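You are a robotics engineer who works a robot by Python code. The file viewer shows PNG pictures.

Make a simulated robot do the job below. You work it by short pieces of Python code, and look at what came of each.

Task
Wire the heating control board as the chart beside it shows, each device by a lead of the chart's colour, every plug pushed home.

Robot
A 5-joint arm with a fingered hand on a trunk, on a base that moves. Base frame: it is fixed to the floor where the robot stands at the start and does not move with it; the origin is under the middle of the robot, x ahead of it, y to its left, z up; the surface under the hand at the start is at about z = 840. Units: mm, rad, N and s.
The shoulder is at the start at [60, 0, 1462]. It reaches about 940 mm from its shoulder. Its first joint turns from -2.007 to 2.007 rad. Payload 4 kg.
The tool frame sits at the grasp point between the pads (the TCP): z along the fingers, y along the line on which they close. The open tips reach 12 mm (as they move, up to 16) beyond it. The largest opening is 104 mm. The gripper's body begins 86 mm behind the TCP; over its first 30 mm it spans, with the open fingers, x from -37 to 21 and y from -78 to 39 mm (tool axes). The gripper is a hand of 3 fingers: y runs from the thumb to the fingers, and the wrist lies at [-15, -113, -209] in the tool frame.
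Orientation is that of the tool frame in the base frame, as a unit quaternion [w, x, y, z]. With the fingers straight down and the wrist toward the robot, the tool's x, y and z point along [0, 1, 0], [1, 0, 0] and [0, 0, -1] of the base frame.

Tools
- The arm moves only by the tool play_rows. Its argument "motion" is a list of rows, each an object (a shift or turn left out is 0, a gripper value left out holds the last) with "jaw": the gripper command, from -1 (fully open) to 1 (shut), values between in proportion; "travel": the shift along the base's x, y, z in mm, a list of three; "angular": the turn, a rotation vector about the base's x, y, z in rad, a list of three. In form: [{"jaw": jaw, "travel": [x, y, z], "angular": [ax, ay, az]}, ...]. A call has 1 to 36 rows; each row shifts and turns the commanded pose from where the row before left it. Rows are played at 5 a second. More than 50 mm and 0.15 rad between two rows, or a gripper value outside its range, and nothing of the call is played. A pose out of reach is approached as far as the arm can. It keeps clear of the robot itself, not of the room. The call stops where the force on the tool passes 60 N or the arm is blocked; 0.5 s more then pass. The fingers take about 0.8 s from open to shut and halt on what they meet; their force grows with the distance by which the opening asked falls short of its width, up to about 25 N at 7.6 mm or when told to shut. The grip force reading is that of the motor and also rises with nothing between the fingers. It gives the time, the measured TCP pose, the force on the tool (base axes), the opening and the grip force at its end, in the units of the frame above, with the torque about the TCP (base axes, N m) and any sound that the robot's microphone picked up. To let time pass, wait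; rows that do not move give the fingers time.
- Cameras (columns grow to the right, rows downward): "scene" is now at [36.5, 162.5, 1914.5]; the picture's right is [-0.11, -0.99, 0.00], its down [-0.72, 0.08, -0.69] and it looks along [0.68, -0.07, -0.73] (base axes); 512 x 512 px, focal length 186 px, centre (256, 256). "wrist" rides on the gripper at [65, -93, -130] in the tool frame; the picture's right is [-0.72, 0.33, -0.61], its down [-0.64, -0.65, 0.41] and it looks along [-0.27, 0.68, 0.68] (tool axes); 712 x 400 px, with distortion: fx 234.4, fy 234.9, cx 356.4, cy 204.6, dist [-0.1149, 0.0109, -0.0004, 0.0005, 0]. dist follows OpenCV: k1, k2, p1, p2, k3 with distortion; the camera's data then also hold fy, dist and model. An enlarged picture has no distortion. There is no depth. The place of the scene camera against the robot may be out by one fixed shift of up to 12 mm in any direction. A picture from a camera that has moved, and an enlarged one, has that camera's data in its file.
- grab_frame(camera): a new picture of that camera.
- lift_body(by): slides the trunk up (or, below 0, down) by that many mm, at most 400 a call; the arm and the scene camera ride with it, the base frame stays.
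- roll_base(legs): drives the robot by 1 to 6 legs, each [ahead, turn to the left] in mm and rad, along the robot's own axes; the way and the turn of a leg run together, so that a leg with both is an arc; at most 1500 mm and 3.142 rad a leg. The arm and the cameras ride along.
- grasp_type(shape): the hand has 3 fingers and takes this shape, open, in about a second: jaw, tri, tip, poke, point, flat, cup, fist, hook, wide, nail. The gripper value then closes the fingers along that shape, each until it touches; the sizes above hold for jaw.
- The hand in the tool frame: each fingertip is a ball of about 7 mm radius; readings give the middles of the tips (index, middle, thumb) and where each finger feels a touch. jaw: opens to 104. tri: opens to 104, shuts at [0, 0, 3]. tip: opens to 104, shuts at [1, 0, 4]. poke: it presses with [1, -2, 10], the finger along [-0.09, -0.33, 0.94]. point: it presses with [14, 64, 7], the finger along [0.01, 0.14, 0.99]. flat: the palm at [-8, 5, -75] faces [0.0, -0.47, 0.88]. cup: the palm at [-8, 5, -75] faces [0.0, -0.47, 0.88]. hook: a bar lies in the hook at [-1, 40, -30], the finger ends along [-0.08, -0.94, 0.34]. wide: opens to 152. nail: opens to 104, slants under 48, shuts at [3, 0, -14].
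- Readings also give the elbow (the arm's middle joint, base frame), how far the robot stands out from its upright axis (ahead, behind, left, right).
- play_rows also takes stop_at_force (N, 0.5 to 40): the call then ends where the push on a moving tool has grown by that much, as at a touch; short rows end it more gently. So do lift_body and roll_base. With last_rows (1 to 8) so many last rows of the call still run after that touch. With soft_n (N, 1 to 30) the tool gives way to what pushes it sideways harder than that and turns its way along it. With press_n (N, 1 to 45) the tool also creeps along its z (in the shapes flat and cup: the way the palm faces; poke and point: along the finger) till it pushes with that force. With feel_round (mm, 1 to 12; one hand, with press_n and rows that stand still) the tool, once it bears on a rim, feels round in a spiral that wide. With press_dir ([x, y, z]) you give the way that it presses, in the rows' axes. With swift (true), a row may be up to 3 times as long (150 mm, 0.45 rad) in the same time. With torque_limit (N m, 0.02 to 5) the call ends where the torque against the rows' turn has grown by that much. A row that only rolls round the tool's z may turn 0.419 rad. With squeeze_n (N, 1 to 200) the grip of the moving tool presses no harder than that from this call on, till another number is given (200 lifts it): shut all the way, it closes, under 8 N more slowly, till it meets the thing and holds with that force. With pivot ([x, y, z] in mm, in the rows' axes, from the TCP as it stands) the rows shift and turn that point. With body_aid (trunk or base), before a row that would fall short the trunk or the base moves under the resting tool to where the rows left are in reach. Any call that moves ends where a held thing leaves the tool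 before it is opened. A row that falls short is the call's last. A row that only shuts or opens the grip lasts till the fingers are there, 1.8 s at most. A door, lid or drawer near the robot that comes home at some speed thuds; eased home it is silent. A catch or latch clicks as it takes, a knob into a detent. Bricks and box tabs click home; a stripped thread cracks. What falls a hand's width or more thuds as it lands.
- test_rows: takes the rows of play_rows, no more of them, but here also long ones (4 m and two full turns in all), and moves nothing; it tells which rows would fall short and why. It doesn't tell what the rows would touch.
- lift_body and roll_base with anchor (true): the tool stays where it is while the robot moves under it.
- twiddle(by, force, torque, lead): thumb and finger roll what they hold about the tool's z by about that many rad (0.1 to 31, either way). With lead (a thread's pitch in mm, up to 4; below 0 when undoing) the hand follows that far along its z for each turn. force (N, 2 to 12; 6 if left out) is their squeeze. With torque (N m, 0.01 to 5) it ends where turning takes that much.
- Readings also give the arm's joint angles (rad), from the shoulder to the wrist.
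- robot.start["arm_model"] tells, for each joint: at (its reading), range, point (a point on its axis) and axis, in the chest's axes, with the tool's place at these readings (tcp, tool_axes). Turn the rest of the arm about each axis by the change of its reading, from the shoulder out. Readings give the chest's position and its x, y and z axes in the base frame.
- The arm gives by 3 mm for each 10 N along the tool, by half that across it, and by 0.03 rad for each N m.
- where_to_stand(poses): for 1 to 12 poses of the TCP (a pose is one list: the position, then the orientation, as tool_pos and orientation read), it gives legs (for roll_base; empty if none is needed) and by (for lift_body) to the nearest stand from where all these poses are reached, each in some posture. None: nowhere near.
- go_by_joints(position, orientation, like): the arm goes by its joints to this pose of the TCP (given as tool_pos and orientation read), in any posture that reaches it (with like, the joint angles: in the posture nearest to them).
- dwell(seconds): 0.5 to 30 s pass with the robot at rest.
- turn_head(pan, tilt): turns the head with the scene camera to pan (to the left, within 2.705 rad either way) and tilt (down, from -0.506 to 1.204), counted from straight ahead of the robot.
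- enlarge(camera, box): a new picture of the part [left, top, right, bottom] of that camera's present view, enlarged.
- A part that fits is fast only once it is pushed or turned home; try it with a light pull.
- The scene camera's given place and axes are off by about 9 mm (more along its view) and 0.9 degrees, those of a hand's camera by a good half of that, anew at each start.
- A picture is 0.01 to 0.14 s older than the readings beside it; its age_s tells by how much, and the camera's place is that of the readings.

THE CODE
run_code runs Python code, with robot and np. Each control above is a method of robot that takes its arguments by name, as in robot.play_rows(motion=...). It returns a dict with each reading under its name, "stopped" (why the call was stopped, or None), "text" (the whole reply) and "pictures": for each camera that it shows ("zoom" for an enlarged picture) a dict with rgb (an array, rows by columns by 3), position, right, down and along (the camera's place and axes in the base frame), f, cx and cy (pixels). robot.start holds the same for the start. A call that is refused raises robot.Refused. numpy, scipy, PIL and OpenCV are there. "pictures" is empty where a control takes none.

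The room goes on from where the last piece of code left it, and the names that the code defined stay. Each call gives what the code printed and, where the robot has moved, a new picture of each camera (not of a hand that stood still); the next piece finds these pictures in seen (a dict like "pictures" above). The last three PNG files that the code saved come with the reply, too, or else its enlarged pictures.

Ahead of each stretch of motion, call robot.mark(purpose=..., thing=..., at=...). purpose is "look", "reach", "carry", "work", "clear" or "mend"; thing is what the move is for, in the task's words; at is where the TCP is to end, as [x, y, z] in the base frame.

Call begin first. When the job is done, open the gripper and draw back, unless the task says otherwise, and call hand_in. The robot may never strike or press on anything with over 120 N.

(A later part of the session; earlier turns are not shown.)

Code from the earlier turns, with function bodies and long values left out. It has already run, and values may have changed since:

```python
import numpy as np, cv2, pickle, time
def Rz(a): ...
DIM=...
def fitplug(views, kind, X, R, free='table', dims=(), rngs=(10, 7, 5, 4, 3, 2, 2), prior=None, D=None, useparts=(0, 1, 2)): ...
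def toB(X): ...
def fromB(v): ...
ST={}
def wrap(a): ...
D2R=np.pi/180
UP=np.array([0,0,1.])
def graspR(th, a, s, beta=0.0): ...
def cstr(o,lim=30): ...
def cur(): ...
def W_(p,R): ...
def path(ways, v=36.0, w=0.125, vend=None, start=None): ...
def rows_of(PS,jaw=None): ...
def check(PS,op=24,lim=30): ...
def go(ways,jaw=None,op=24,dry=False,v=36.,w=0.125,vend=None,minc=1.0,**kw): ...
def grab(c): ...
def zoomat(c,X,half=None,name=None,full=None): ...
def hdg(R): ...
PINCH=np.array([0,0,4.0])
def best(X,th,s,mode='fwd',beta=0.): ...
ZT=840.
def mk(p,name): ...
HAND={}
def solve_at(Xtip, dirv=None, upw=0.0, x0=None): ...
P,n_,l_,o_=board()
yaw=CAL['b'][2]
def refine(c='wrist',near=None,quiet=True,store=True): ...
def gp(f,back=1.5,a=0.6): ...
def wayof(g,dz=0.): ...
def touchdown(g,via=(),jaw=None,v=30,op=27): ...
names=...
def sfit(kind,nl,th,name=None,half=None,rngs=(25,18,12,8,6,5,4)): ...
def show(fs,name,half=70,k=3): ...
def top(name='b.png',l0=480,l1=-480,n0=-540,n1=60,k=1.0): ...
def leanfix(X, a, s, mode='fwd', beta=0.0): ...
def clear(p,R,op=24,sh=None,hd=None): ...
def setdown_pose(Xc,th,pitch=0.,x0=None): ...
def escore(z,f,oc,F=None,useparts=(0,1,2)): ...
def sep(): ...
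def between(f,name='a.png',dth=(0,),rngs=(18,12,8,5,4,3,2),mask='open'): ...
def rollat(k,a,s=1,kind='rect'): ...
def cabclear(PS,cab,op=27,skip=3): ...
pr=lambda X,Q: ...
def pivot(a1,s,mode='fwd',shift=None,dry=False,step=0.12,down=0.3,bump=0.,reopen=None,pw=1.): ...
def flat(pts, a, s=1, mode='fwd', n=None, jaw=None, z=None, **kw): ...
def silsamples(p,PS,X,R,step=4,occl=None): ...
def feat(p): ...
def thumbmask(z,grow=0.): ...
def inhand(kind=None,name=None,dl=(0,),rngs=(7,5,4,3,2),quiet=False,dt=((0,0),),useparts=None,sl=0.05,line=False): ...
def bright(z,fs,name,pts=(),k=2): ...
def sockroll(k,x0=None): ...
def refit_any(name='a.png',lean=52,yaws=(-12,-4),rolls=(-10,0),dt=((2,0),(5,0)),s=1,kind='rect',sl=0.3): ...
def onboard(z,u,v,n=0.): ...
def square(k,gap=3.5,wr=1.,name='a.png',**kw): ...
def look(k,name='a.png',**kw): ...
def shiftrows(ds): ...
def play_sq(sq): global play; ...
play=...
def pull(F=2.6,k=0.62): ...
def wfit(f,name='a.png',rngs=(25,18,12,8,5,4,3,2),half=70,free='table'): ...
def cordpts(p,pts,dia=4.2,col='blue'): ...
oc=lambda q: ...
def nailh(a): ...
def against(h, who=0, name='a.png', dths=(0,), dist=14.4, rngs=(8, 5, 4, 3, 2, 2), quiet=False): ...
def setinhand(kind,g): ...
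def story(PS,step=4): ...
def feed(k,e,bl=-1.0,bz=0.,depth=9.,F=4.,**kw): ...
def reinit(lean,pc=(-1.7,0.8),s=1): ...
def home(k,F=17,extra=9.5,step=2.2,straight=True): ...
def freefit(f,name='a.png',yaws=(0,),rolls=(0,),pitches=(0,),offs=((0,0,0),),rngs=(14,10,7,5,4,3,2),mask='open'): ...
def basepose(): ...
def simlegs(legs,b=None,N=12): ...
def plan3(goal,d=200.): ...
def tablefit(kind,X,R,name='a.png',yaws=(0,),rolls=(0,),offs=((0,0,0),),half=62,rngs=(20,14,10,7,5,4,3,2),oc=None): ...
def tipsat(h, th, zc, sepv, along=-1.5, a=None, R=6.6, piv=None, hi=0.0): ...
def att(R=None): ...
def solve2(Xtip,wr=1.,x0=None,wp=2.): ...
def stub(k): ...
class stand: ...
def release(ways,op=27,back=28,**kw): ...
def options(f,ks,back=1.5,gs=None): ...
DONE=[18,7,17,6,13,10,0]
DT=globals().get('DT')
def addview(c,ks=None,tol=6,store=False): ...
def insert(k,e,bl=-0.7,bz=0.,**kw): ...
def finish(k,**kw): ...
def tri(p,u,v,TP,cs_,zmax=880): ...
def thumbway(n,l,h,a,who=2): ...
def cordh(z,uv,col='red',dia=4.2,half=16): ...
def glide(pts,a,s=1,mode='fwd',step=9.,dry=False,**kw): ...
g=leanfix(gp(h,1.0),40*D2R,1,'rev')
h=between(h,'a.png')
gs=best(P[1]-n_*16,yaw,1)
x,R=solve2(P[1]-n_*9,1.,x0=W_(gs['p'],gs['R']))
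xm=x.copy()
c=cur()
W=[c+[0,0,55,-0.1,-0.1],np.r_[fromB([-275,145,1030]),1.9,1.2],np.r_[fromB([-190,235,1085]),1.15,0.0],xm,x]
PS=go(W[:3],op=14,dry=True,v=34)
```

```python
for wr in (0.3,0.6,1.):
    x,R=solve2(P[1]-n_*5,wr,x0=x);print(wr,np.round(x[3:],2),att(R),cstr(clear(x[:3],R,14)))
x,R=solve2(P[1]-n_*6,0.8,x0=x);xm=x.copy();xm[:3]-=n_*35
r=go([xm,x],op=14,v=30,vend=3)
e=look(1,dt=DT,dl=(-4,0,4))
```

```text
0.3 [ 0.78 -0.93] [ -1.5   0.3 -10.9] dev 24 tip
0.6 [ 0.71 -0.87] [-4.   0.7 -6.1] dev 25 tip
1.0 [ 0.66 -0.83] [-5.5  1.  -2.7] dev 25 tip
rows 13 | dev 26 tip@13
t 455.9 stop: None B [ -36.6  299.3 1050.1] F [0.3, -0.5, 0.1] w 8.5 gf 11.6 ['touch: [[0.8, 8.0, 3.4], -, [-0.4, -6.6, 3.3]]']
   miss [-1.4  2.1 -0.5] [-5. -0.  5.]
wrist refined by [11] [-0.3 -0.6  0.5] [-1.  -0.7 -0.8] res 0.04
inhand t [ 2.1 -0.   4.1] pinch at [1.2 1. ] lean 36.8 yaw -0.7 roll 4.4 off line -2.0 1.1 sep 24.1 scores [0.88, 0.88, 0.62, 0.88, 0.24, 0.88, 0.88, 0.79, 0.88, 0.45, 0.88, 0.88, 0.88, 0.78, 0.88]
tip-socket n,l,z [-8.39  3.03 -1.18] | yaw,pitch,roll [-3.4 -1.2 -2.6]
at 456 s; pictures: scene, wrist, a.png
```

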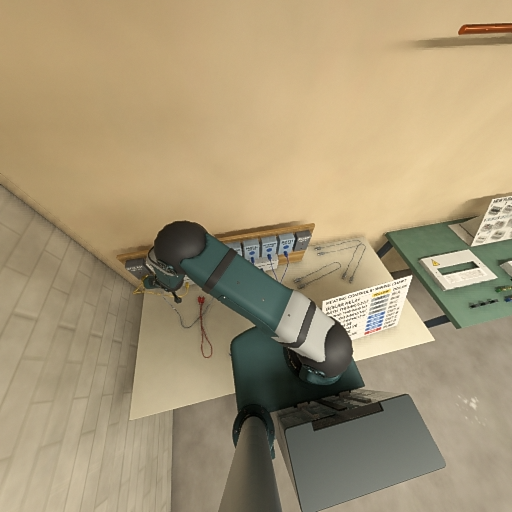

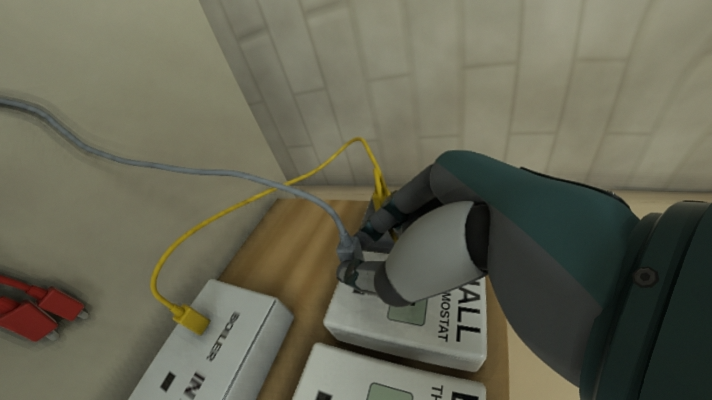

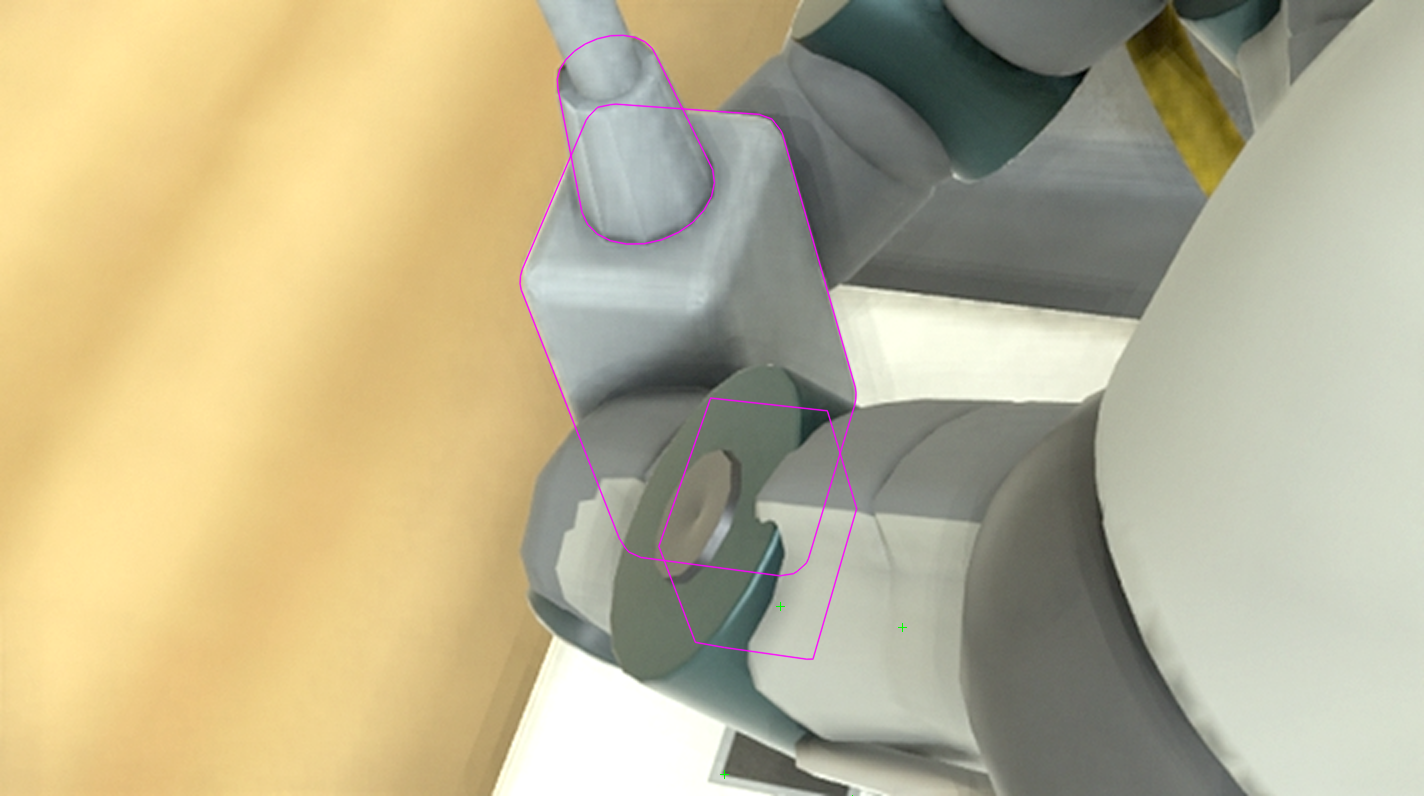

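```python
e=square(1,3.5,0.7,dt=DT)
if abs(e@l_+0.5)<2 and abs(e[2])<2: e=insert(1,e,bl=-1.0,bz=0.3,dt=DT)
```

```text
rows 2 | 
t 456.6 stop: None B [ -33.3  295.7 1049.5] F [0.1, 0.3, -0.4] w 8.5 gf 11.4 ['touch: [[0.6, 8.2, 4.1], -, [0.7, -7.3, 3.0]]']
wrist refined by [11] [-1.1 -0.2 -0.3] [-0.  -0.6  0. ] res 0.02
inhand t [ 2.1 -0.   4.1] pinch at [1.2 1. ] lean 36.9 yaw -0.7 roll 4.4 off line -2.0 1.0 sep 24.1 scores [0.87, 0.87, 0.87, 0.87, 0.87]
tip-socket n,l,z [-4.09  0.45 -0.34] | yaw,pitch,roll [-2.9  0.1 -2.4]
t 458.5 stop: stopped in row 6: the force on the tool changed by as much as was asked; the commanded pose now lies on the row's line, as far along as the tool got B [ -23.   294.1 1050.4] F [-2.1, 1.7, -1.7] w 8.3 gf 20.1 ['touch: [[1.6, 7.8, 3.9], -, [-0.6, -7.0, 2.9]]']
wrist refined by [11] [ 0.5 -0.2 -0. ] [-0.3 -0.5 -0.2] res 0.02
inhand t [ 1.8 -0.5  3.3] pinch at [2.2 1.1] lean 38.0 yaw 0.0 roll 3.9 off line -0.1 -0.4 sep 23.0 scores [0.81, 0.79, 0.53, 0.81, 0.24]
tip-socket n,l,z [ 4.19 -1.76  0.42] | yaw,pitch,roll [-2.7 -0.9 -2.2]
t 460.6 stop: None B [ -13.7  294.6 1050.4] F [-15.2, -0.2, -2.1] w 8.1 gf 25.2 ['touch: [[1.0, 8.3, 4.5], -, [1.6, -7.8, 3.1]]', 'heard: snap']
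wrist refined by [11] [-0.3 -0.2 -0.4] [-0.5  0.2 -0.4] res 0.01
inhand t [ 3.3 -0.6  2.5] pinch at [3.5 1.1] lean 37.6 yaw 1.6 roll 2.0 off line 3.1 -1.3 sep 22.9 scores [0.69, 0.54, 0.69, 0.49, 0.69]
tip-socket n,l,z [12.09 -1.25  0.3 ] | yaw,pitch,roll [-2.1 -0.7 -0.2]
t 461.4 stop: None B [ -15.2  293.2 1049.8] F [4.0, 2.1, -4.5] w 7.7 gf 25.0 ['mean force: [2.04, 1.72, -1.84]', 'touch: [[0.5, 8.7, 3.9], -, [-0.7, -7.1, 2.8]]']
wrist refined by [11] [-0.3 -1.3 -0.9] [-0.7  0.7 -0.7] res 0.03
inhand t [ 0.6 -0.3  3.9] pinch at [1.1 1.1] lean 35.9 yaw -0.1 roll 3.0 off line -1.8 -2.9 sep 22.6 scores [0.73, 0.72, 0.37, 0.73, 0.15]
tip-socket n,l,z [13.24 -2.48  1.19] | yaw,pitch,roll [-3.4  1.2 -1.1]
SNAPPED
at 461 s; pictures: scene, wrist, a.png
```

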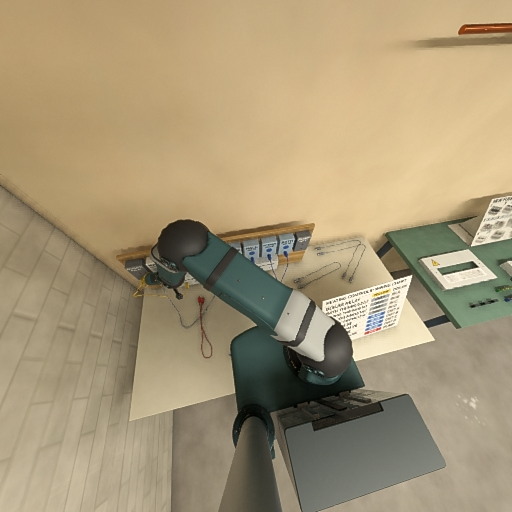

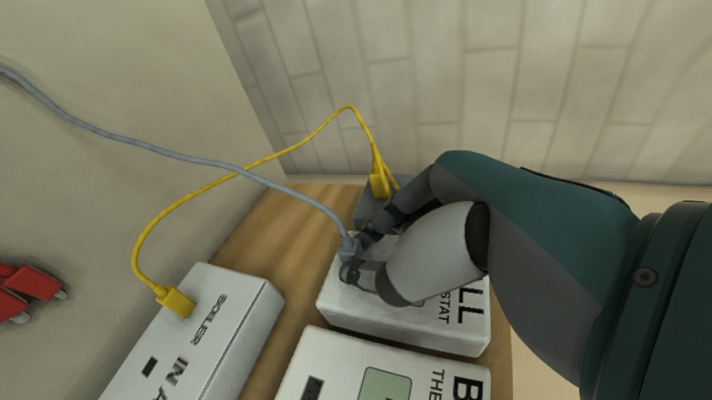

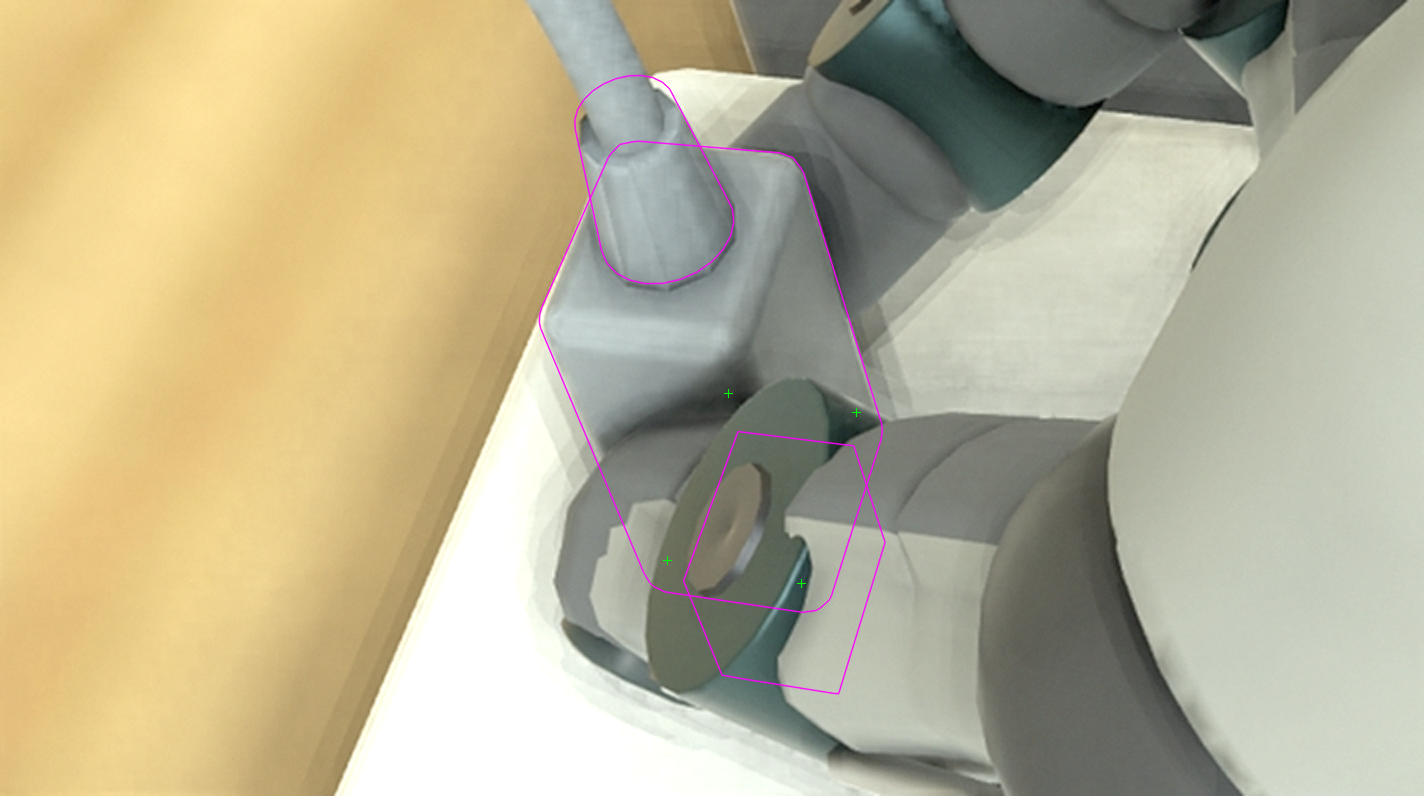

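```python
DONE.append(1)
refine('scene');im=top('b.png',l0=340,l1=20,n0=-400,n1=-20,k=2.6)
f1=sfit('round',(-77,183),0);f2=sfit('round',(-86,164),-12);show([f1,f2],'a.png')
```

```text
scene refined by [9, 19] [ 0.1  0.  -0.1] [-0.1  0.   0. ] res 0.02
round [-79.1 181.7] heading 2.8 good 0.70
round [-85.7 164.8] heading -12.5 good 0.86
at 461 s; pictures: b.png, a.png
```

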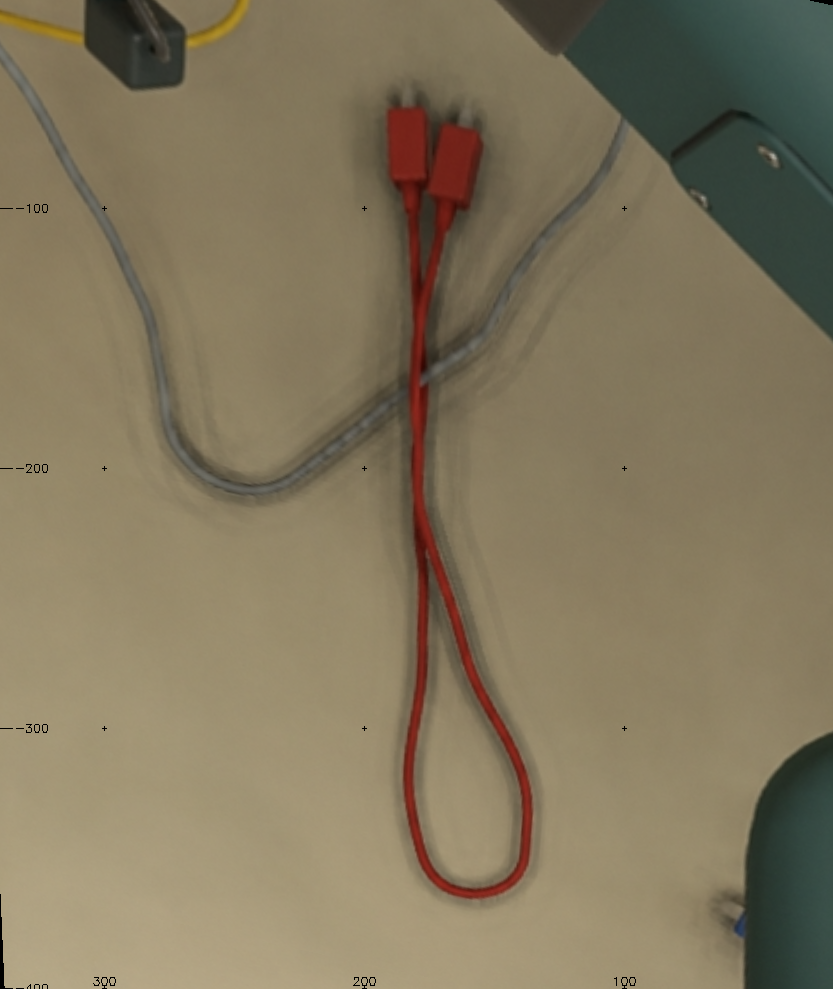

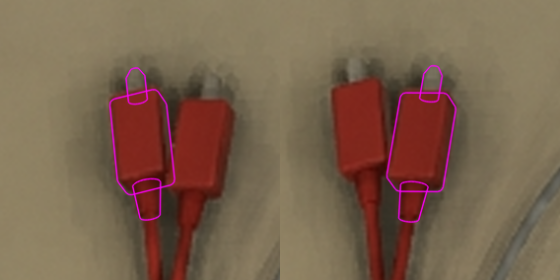

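```python
def rigid(k): return np.array([P[k],P[k]-n_*40])
def trysock(k,a,s,kind='round'):
    H0=dict(HAND)
    try:
        M=graspR(0,a*D2R,s).T;HAND.update(kind=kind,M=M,t=PINCH+M@np.array([1.0,0,-1.5]));HAND['tip']=HAND['t']+M[:,0]*(DIM[kind]['L']/2+DIM[kind]['Lt'])
        x,R=solve_at(P[k]+n_*9,x0=np.r_[P[k]-n_*20,0.9,-1.5*s]);Q=R@M
        cr={names[j]:(round(c[0]-7),c[1]) for j in DONE for c in [cabclear([(x[:3],R)],rigid(j),14,0)] if c[0]<30}
        cl={names[j]:(round(c[0]),c[1]) for j in DONE for c in [cabclear([(x[:3],R)],stub(j),14,0)] if c[0]<10}
        print(names[k],'LR'[s<0],a,np.round(x[3:],2),'roll %.0f'%np.degrees(np.arctan2(Q[2,1],Q[2,2])),cstr(clear(x[:3],R,14),20),'rigid',cr,'soft',cl)
    finally: HAND.clear();HAND.update(H0)
for lsh in (-188,-400):
    with stand(-458,lsh,1381):
        print('stand',lsh)
        for k in (19,9,16,5):
            for s in (1,-1):
                for a in (30,40,50): trysock(k,a,s)
```

```text
stand -188
PUMP L 30 [ 1.16 -1.89] roll -41 wc 9 tip rigid {'OUT D': (-12, 'idx'), 'KITCHEN VALVE': (-1, 'palm'), 'HALL VALVE': (12, 'hand')} soft {'OUT D': (-5, 'idx'), 'KITCHEN VALVE': (-15, 'palm'), 'HALL VALVE': (10, 'palm')}
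PUMP L 40 [ 1.03 -2.03] roll -44 wc 9 tip rigid {'OUT D': (-9, 'idx'), 'KITCHEN VALVE': (16, 'palm')} soft {'OUT D': (-10, 'idx'), 'KITCHEN VALVE': (-14, 'palm'), 'HALL VALVE': (6, 'palm')}
PUMP L 50 [ 0.91 -2.18] roll -49 wc 9 tip rigid {'OUT D': (-5, 'mid')} soft {'OUT D': (-3, 'idx'), 'KITCHEN VALVE': (-12, 'thb'), 'HALL VALVE': (7, 'palm')}
PUMP R 30 [1.15 1.73] roll 37 dev 4 cam; wc 8 tip rigid {'KITCHEN VALVE': (20, 'palm'), 'BATH VALVE': (18, 'hand')} soft {'KITCHEN VALVE': (4, 'palm'), 'BATH VALVE': (-14, 'palm')}
PUMP R 40 [1.02 1.85] roll 39 wc 8 tip rigid {} soft {'KITCHEN VALVE': (-2, 'thb'), 'BATH VALVE': (-16, 'palm')}
PUMP R 50 [0.9 2. ] roll 43 wc 8 tip rigid {} soft {'KITCHEN VALVE': (-6, 'thb'), 'BATH VALVE': (-9, 'palm')}
PUMP RELAY L 30 [ 1.14 -2.26] roll -49 dev 9 tip rigid {'BATH VALVE': (6, 'mid')} soft {}
PUMP RELAY L 40 [ 1.   -2.42] roll -56 dev 9 tip rigid {'BATH VALVE': (1, 'mid')} soft {'BATH VALVE': (8, 'mid')}
PUMP RELAY L 50 [ 0.87 -2.62] roll -65 dev 9 tip rigid {'BATH VALVE': (8, 'mid')} soft {'BATH VALVE': (8, 'mid')}
PUMP RELAY R 30 [1.1  1.37] roll 28 dev 8 tip rigid {} soft {}
PUMP RELAY R 40 [0.95 1.46] roll 26 dev 8 tip rigid {} soft {}
PUMP RELAY R 50 [0.81 1.56] roll 25 dev 8 tip rigid {} soft {}
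OUT B L 30 [ 1.13 -1.54] roll -32 wc 9 tip rigid {'OUT A': (-5, 'idx')} soft {'OUT A': (2, 'idx')}
OUT B L 40 [ 1.   -1.64] roll -32 wc 9 tip rigid {'OUT A': (-6, 'idx')} soft {'OUT A': (-1, 'idx')}
OUT B L 50 [ 0.86 -1.76] roll -34 wc 9 tip rigid {'OUT A': (-3, 'idx')} soft {'OUT A': (-4, 'idx')}
OUT B R 30 [1.15 2.12] roll 46 dev 4 cam; wc 8 tip rigid {'OUT D': (17, 'idx'), 'OUT C': (-10, 'idx'), 'HALL VALVE': (9, 'hand')} soft {'OUT C': (-4, 'idx'), 'HALL VALVE': (-24, 'palm')}
OUT B R 40 [1.02 2.28] roll 52 wc 8 tip rigid {'OUT D': (16, 'idx'), 'OUT C': (-14, 'idx'), 'HALL VALVE': (7, 'cam')} soft {'OUT C': (-7, 'idx'), 'HALL VALVE': (-25, 'palm')}
OUT B R 50 [0.89 2.48] roll 60 wc 8 tip rigid {'OUT C': (-4, 'idx'), 'HALL VALVE': (17, 'cam')} soft {'OUT C': (-3, 'mid'), 'HALL VALVE': (-21, 'palm')}
LOUNGE VALVE L 30 [ 1.12 -1.47] roll -30 dev 9 tip rigid {} soft {}
LOUNGE VALVE L 40 [ 0.98 -1.57] roll -30 dev 9 tip rigid {} soft {}
LOUNGE VALVE L 50 [ 0.84 -1.67] roll -30 dev 9 tip rigid {} soft {}
LOUNGE VALVE R 30 [1.14 2.2 ] roll 48 dev 8 tip rigid {'HALL VALVE': (5, 'idx')} soft {}
LOUNGE VALVE R 40 [1.01 2.37] roll 55 dev 8 tip rigid {'HALL VALVE': (3, 'idx')} soft {'HALL VALVE': (7, 'idx')}
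LOUNGE VALVE R 50 [0.88 2.58] roll 63 dev 8 tip rigid {'HALL VALVE': (12, 'idx')} soft {'HALL VALVE': (7, 'idx')}
stand -400
PUMP L 30 [ 1.11 -1.41] roll -29 wc 9 tip rigid {'OUT D': (-2, 'idx'), 'KITCHEN VALVE': (-13, 'hand')} soft {'OUT D': (5, 'idx'), 'KITCHEN VALVE': (-22, 'hand')}
PUMP L 40 [ 0.96 -1.5 ] roll -28 wc 9 tip rigid {'OUT D': (-3, 'idx'), 'KITCHEN VALVE': (7, 'hand')} soft {'OUT D': (3, 'idx'), 'KITCHEN VALVE': (-21, 'palm')}
PUMP L 50 [ 0.82 -1.6 ] roll -27 wc 9 tip rigid {'OUT D': (-2, 'idx')} soft {'OUT D': (0, 'idx'), 'KITCHEN VALVE': (-20, 'palm')}
PUMP R 30 [1.13 2.27] roll 50 dev 4 cam; wc 8 tip rigid {'BATH VALVE': (11, 'hand')} soft {'BATH VALVE': (-17, 'hand')}
PUMP R 40 [0.99 2.45] roll 57 wc 8 tip rigid {'BATH VALVE': (1, 'cam')} soft {'BATH VALVE': (-21, 'palm')}
PUMP R 50 [0.86 2.66] roll 67 wc 8 tip rigid {'BATH VALVE': (14, 'cam')} soft {'BATH VALVE': (-21, 'palm')}
PUMP RELAY L 30 [ 1.16 -1.75] roll -37 dev 9 tip rigid {'BATH VALVE': (14, 'idx')} soft {}
PUMP RELAY L 40 [ 1.03 -1.87] roll -40 dev 9 tip rigid {'BATH VALVE': (18, 'idx')} soft {}
PUMP RELAY L 50 [ 0.9  -2.01] roll -43 dev 9 tip; joint 18 [-0.14  0.81  2.38 -0.71 -2.01] rigid {'BATH VALVE': (18, 'mid')} soft {}
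PUMP RELAY R 30 [1.16 1.88] roll 40 dev 8 tip rigid {} soft {}
PUMP RELAY R 40 [1.03 2.02] roll 44 dev 8 tip; joint 18 [ 0.01  0.79  2.38 -0.57  2.02] rigid {} soft {}
PUMP RELAY R 50 [0.91 2.19] roll 49 dev 8 tip; joint 15 [ 0.    0.87  2.42 -0.8   2.19] rigid {} soft {}
OUT B L 30 [ 1.03 -1.14] roll -20 wc 9 tip rigid {'HALL VALVE': (13, 'palm'), 'OUT A': (5, 'idx')} soft {}
OUT B L 40 [ 0.84 -1.2 ] roll -15 wc 9 tip rigid {'HALL VALVE': (19, 'hand'), 'OUT A': (6, 'idx')} soft {'HALL VALVE': (-1, 'palm')}
OUT B L 50 [ 0.65 -1.26] roll -10 wc 9 tip rigid {'OUT C': (19, 'thb'), 'OUT A': (8, 'idx')} soft {'HALL VALVE': (-8, 'palm')}
OUT B R 30 [1.06 2.59] roll 59 dev 4 cam; wc 8 tip rigid {'OUT D': (4, 'idx'), 'OUT C': (-9, 'idx'), 'HALL VALVE': (11, 'cam')} soft {'OUT C': (-2, 'idx'), 'HALL VALVE': (-24, 'palm')}
OUT B R 40 [0.88 2.8 ] roll 71 wc 8 tip rigid {'OUT D': (14, 'idx'), 'KITCHEN VALVE': (2, 'cam'), 'OUT C': (2, 'idx')} soft {'KITCHEN VALVE': (8, 'cam'), 'OUT C': (-11, 'mid'), 'HALL VALVE': (-16, 'palm')}
OUT B R 50 [0.69 3.07] roll 86 wc 8 tip; joint -7 [-0.65  1.42  1.83 -0.99  3.07] rigid {'KITCHEN VALVE': (17, 'cam'), 'OUT C': (15, 'mid')} soft {'KITCHEN VALVE': (-16, 'cam'), 'OUT C': (-1, 'palm'), 'HALL VALVE': (-17, 'palm')}
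LOUNGE VALVE L 30 [ 1.01 -1.09] roll -18 dev 9 tip rigid {} soft {}
LOUNGE VALVE L 40 [ 0.81 -1.15] roll -12 dev 9 tip rigid {} soft {}
LOUNGE VALVE L 50 [ 0.6  -1.19] roll -6 dev 9 tip rigid {} soft {}
LOUNGE VALVE R 30 [1.04 2.65] roll 61 dev 8 tip rigid {'HALL VALVE': (-11, 'idx')} soft {'HALL VALVE': (-4, 'idx')}
LOUNGE VALVE R 40 [0.85 2.87] roll 74 dev 8 tip; joint 13 [-0.69  0.96  2.06 -0.6   2.87] rigid {'HALL VALVE': (4, 'idx')} soft {'HALL VALVE': (1, 'idx')}
LOUNGE VALVE R 50 [ 0.64 -3.13] roll 91 dev 8 tip; joint -13 [-0.71  1.07  2.07 -0.93 -3.13] rigid {} soft {}
at 461 s; pictures: none, as the robot has not moved
```

```python
g=leanfix(gp(f2),31*D2R,1);print('suited',np.degrees(wrap(g['th']-yaw)),np.round([g['phi'],g['rho']],2),cstr(clear(g['p'],g['R'],27)))
gcab=fromB(np.array([[-38,294,1046],[-70,292,1030],[-110,288,970],[-150,280,900],[-195,270,848]],float));ycab=fromB(np.array([[-38,75,916],[-65,85,900],[-100,112,868],[-145,152,848]],float))
c=cur();w1=np.r_[fromB([-95,225,1085]),0.75,-0.8];w2=np.r_[fromB([-95,165,960]),g['phi'],g['rho']]
w3=wayof(leanfix(gp(f2)+n_*14-l_*10,31*D2R,1),22)
b=c.copy();b[:3]+=-ST['R'][:,2]*28
PS=path([b,w1,w2,w3]);check(PS,27);print(cabclear(PS,gcab,skip=4),cabclear(PS,ycab),cabclear(PS,stub(10)))
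robot.mark(purpose='reach',thing='upper plug of the red lead',at=[float(x) for x in g['p']])
r=release([w1,w2,w3],op=27,vend=4)
refine('wrist');h2=wfit(f2,None,half=50,rngs=(12,8,5,4,3,2));h1=wfit(f1,None,half=50,rngs=(12,8,5,4,3,2));bright(h2['z'],[h1,h2],'a.png')
```

```text
suited -10.14099543313699 [ 0.75 -0.78] tips 3 tip; table 17 idx
rows 13 | dev 13 tip@1; tips 25 tip@13
(np.float64(52.8), 'tip', 4) (np.float64(17.9), 'thb', 13) (np.float64(22.6), 'idx', 13)
rows 13 | dev 14 tip@1; tips 25 tip@13
t 465.8 stop: None B [-77.7 155.2 876.3] F [0.8, 0.0, -0.1] w 30.4 gf 0.1 []
   miss [-1.9 -1.2  0.5]
wrist refined by [12] [-0.5  0.6 -0.3] [-0.1  0.3 -0.1] res 0.00
[-83.4 165.8 846.4] heading -12.8 good 0.75
[-76.1 183.4 846.4] heading 2.2 good 0.79
at 466 s; pictures: scene, wrist, a.png
```

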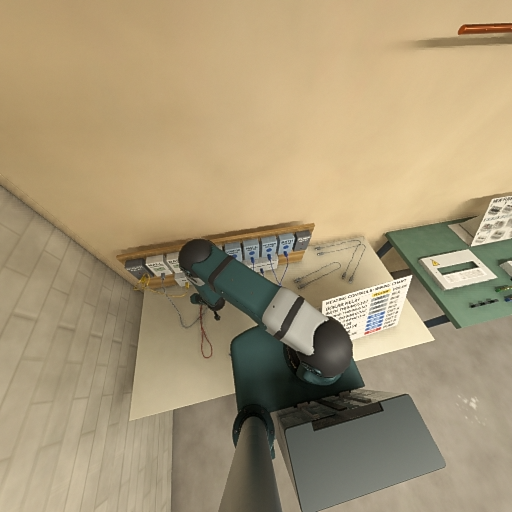

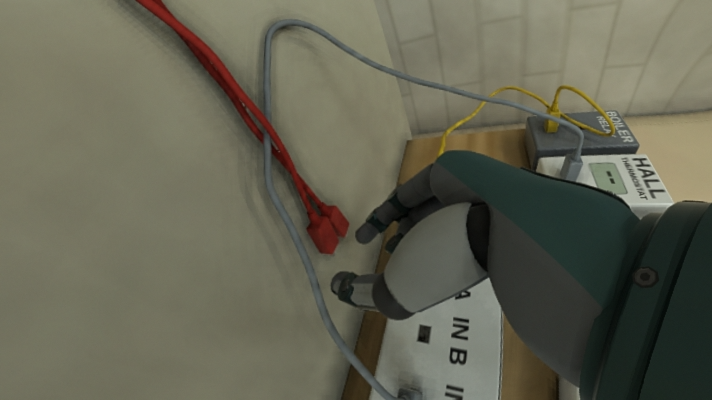

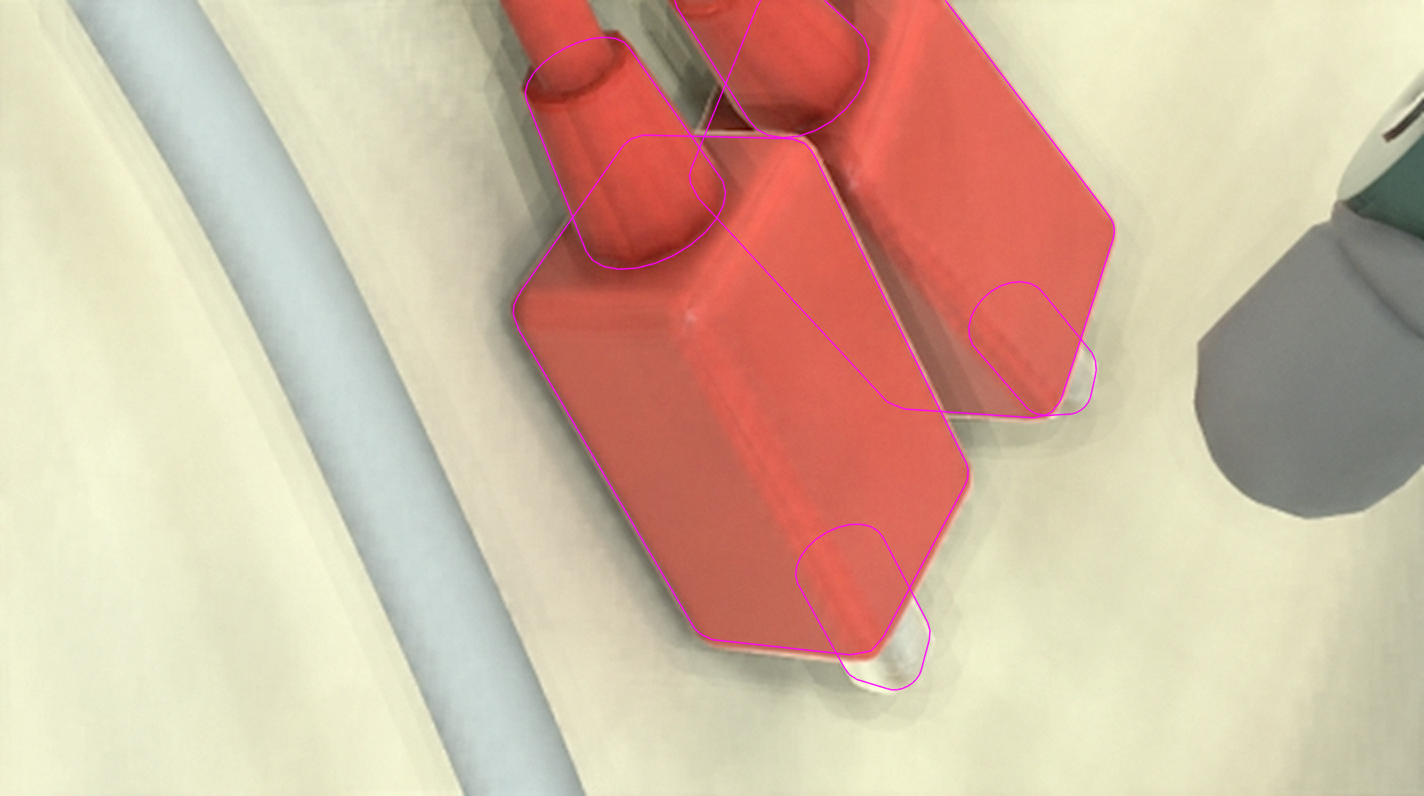

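```python
def tipway(n,l,h,a,who=0,s=1,mode='fwd'):
    ft=np.array(ST['r']['fingertips'])[who];T=fromB([n,l,ZT+h]);X=T.copy()
    for _ in range(3):
        g=leanfix(X,a*D2R,s,mode);X=X+T-(g['p']+g['R']@ft)
    return wayof(g)
W=[tipway(-63.5,171,24,31),tipway(-64,172,20,31),tipway(-65,179,17.5,31),tipway(-70,187,15,31),tipway(-80,188.5,13,31)]
r=go(W,v=8,vend=3,op=27,stop_at_force=5)
print(np.round(toB(ST['p']+np.array(ST['r']['fingertips'])@ST['R'].T),1))
h=between(h2,'a.png',dth=(-6,0,6))
```

```text
rows 8 | tips 6 tip@8; table 19 idx@8
t 467.9 stop: stopped in row 7: the force on the tool changed by as much as was asked; the commanded pose now lies on the row's line, as far along as the tool got B [-73.  163.4 862.9] F [0.5, -0.3, 4.2] w 26.5 gf 0.1 ['touch: [[4.2, 19.9, 9.5], -, -]']
   miss [13.2 -3.3  6.2] [ 11.  -5. -24.]
[[-66.3 181.5 858.5]
 [-90.5 161.9 907.6]
 [-76.1 141.2 860.1]]
between: t [17.8  0.5  8.2] along -13.1 yaw -3.2 heading -15.0 scores [0.71, 0.71, 0.71]
at 468 s; pictures: scene, wrist, a.png
```

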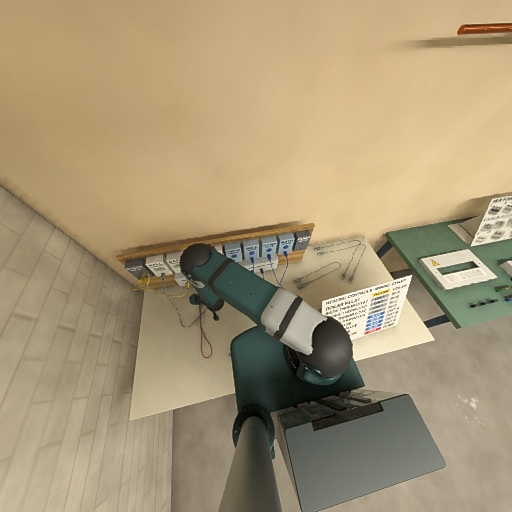

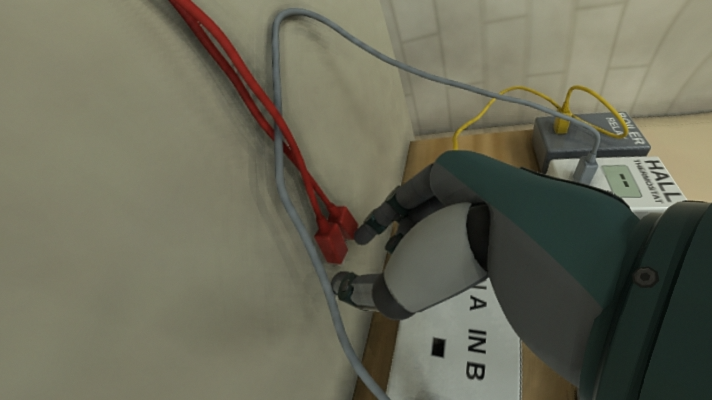

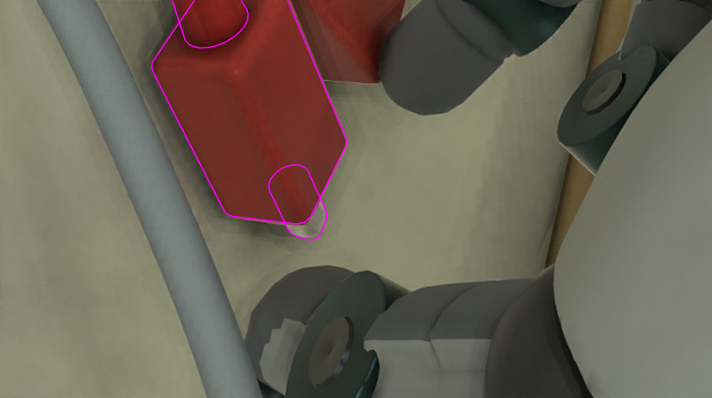

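```python
r=play(shiftrows([l_*4+UP*0.8,l_*10+UP*1-n_*1,l_*16+UP*1-n_*3,l_*21+UP*0.5-n_*5]))
z=zoomat('wrist',fromB([-78,185,846]),half=60);
q1=dict(h1);q1['X']=h1['X']+l_*22;q1['R']=Rz(25*D2R)@h1['R']
h=wfit(h,None,half=60,rngs=(12,8,5,4,3,2));bright(z,[h],'a.png')
im=top('b.png',l0=300,l1=100,n0=-220,n1=-20,k=3.5)
```

```text
t 469.2 stop: None B [-76.9 183.4 862.1] F [0.4, -0.8, 0.8] w 28.4 gf 0.0 ['touch: [-, -, [2.9, -19.3, 8.2]]']
[-83.6 165.1 846.4] heading -16.7 good 0.97
at 469 s; pictures: scene, wrist, a.png, b.png
```

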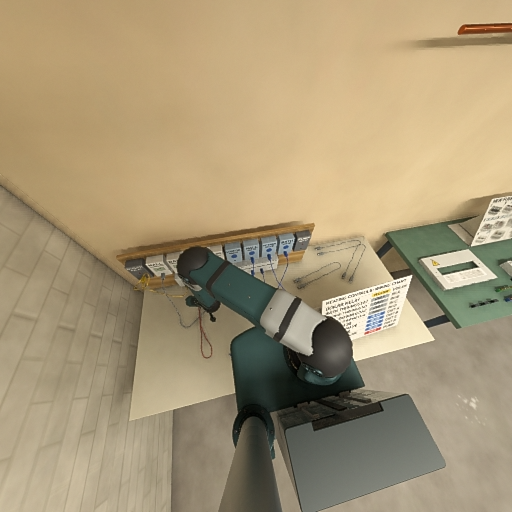

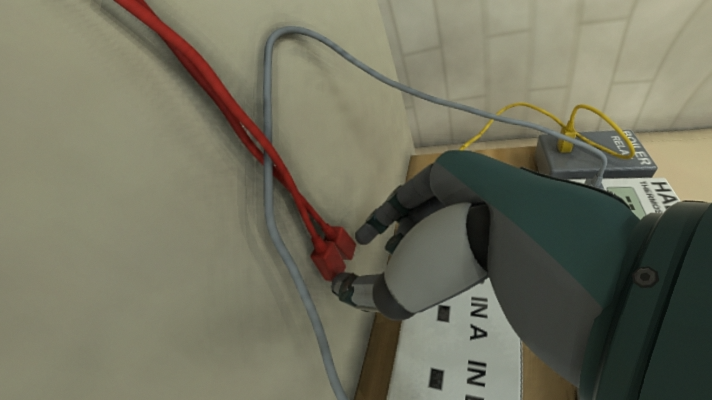

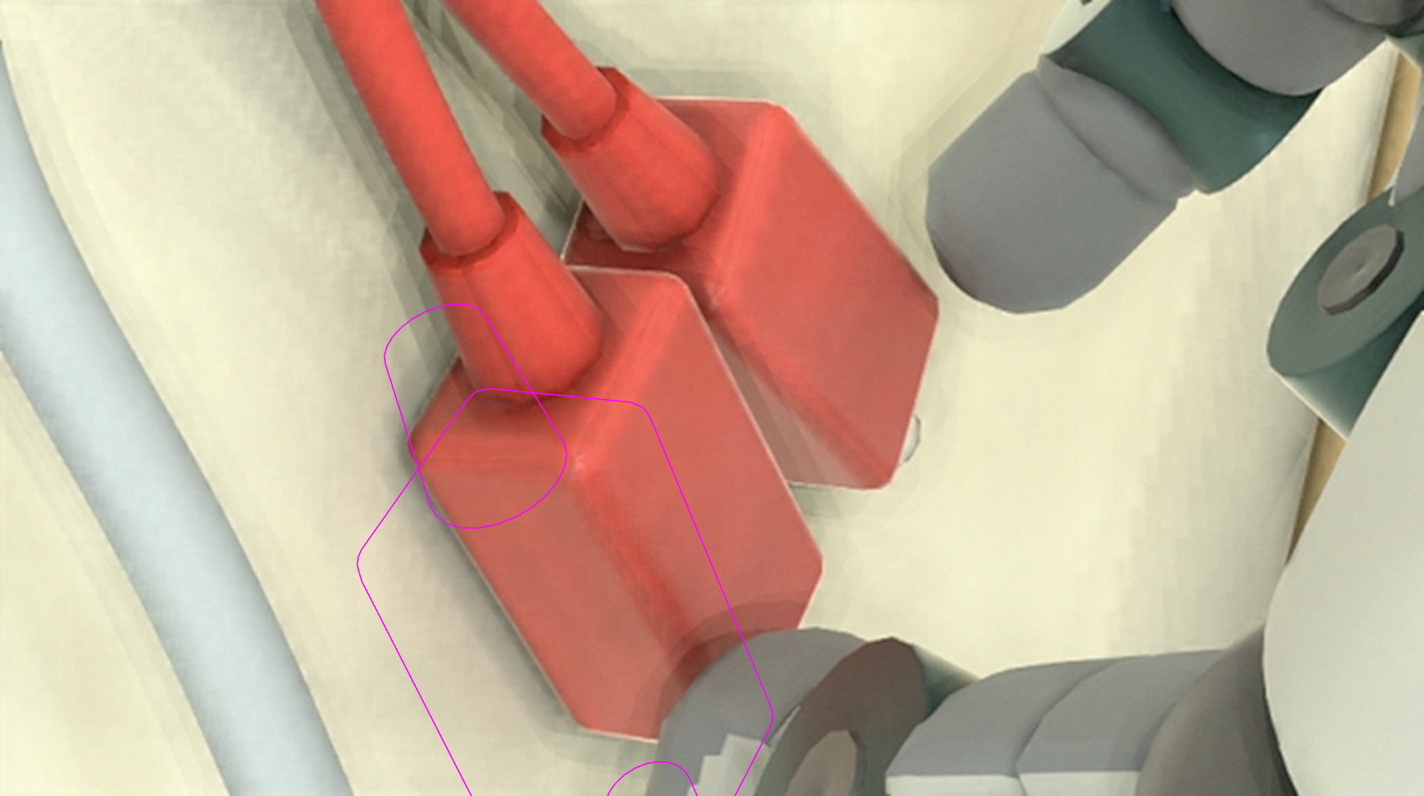

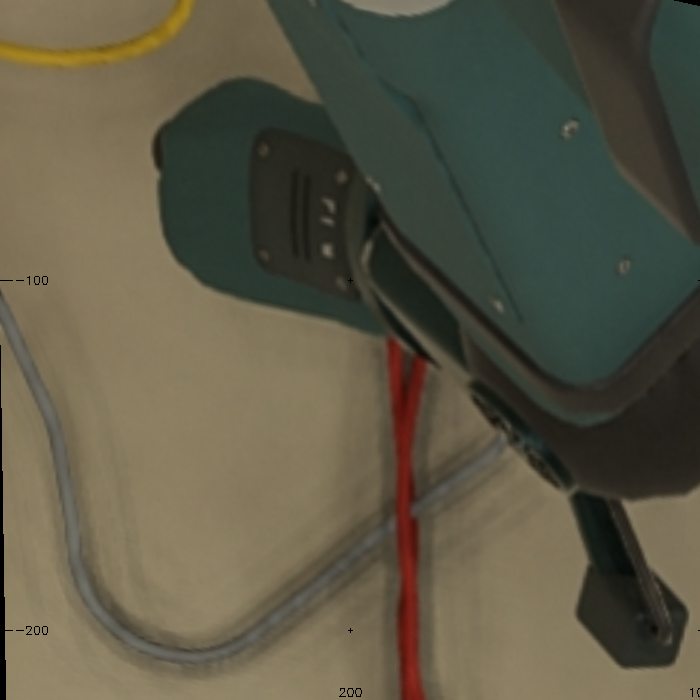

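```python
ST['wf']=grab('wrist')
def multifit(f,offs,ths,name=None,half=55):
    z=zoomat('wrist',f['X'],half=half,full=ST['wf']);oc=mk(z,'open');F=feat(z);out=[]
    for o in offs:
        for d in ths:
            h=fitplug([(z,oc)],f['kind'],f['X']+n_*o[0]+l_*o[1],Rz(d*D2R)@f['R'],rngs=(14,10,7,5,4,3,2));h['sc']=escore(z,h,oc,F);h['z']=z;out.append(h)
    h=max(out,key=lambda h:h['sc']);print(np.round(toB(h['X']),1),'heading %.1f'%np.degrees(wrap(hdg(h['R'])-yaw)),sorted([round(o['sc'],2) for o in out])[::-1][:5])
    if name: bright(z,[h],name)
    return h
h2=multifit(h2,[(0,4),(0,8),(0,12),(-3,8)],(0,8))
h1=multifit(h1,[(0,4),(0,8),(0,12),(-3,8)],(0,8))
bright(h2['z'],[h1,h2],'a.png')
print(np.round(toB(ST['p']+np.array(ST['r']['fingertips'])@ST['R'].T),1))
```

```text
[-83.8 173.8 846.4] heading -10.3 [0.76, 0.76, 0.76, 0.76, 0.33]
[-78.3 191.8 846.4] heading 4.7 [0.63, 0.63, 0.63, 0.63, 0.63]
[[-70.3 205.  858.8]
 [-93.1 182.5 906.4]
 [-78.1 161.6 860.1]]
at 469 s; pictures: a.png
```

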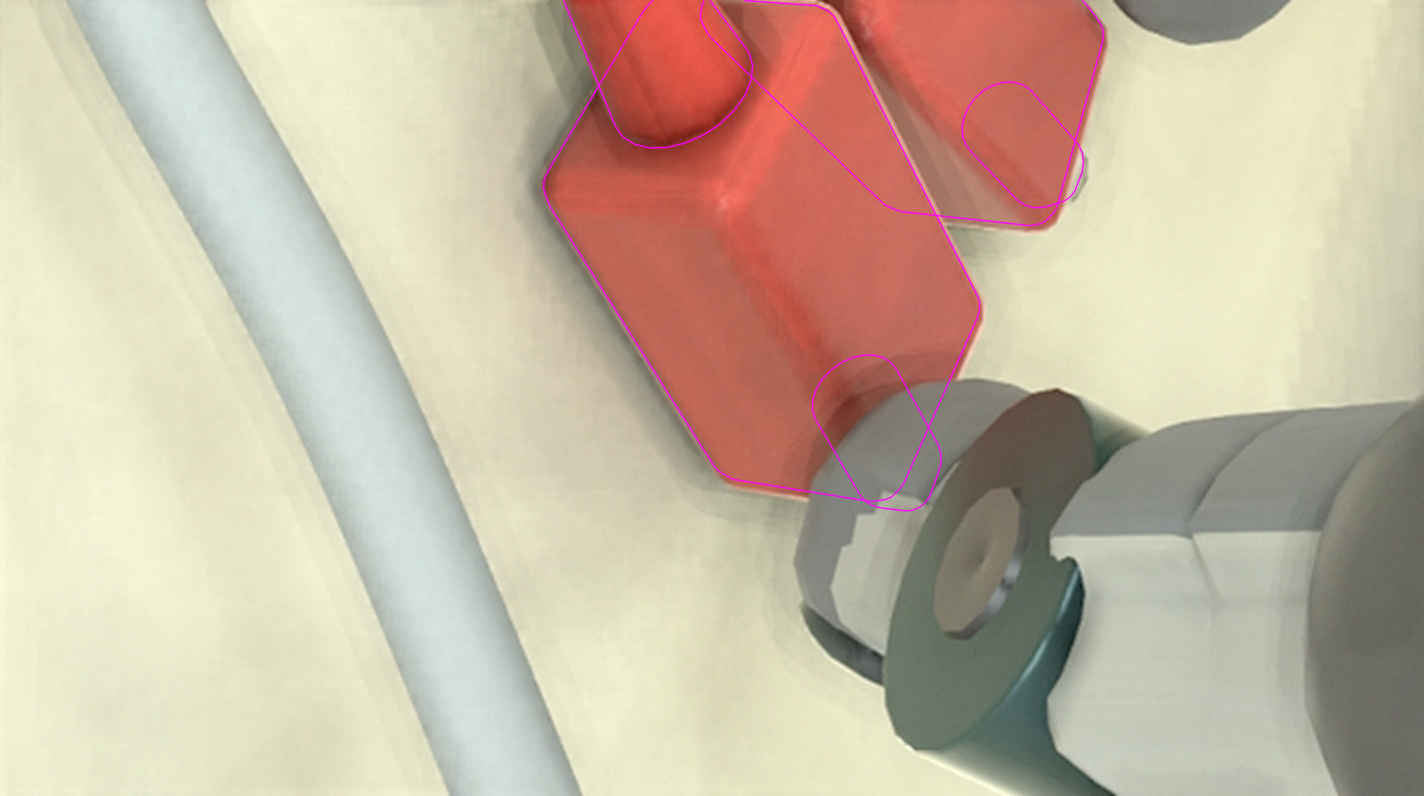

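```python
robot.mark(purpose='mend',thing='part the two red plugs',at=[float(x) for x in fromB([-86,173,853])])
W=[tipway(-67,200,27,31),tipway(-58,182,26,31),tipway(-58,180.5,16,31),tipway(-58.5,181,12,31)]
r=go(W,v=12,vend=3,op=27)
z=zoomat('wrist',fromB([-70,182,846]),half=60,name='b.png')
print(np.round(toB(ST['p']+np.array(ST['r']['fingertips'])@ST['R'].T),1))
if np.linalg.norm(ST['r']['contact_force'])<2.5:
    W=[tipway(-61,191,11.7,31),tipway(-68,198,11.7,31),tipway(-81.5,196.5,11.7,31)]
    r=go(W,v=8,vend=3,op=27)
    h=between(h2,'a.png',dth=(-6,0,6))
```

```text
rows 7 | tips 5 tip@7; table 19 idx@7
t 471.1 stop: None B [-66.3 160.  854.4] F [0.7, 0.6, 0.3] w 25.3 gf 0.0 []
   miss [-0.1  0.4 -0.2] [-0.  3.  2.]
[[-58.6 181.4 851.8]
 [-82.1 160.4 899.7]
 [-68.5 139.5 853. ]]
rows 7 | tips 4 tip@7; table 18 idx@7
t 472.7 stop: None B [-88.3 176.1 854.3] F [0.3, 1.0, 0.0] w 25.3 gf 0.0 ['touch: [[4.8, 22.5, 0.5], -, -]']
   miss [-0.7  0.1 -0.5] [1. 1. 2.]
between: t [ 2.4 -0.5  8.3] along 0.2 yaw 0.6 heading -9.0 scores [0.97, 0.97, 0.97]
at 473 s; pictures: scene, wrist, b.png, a.png
```

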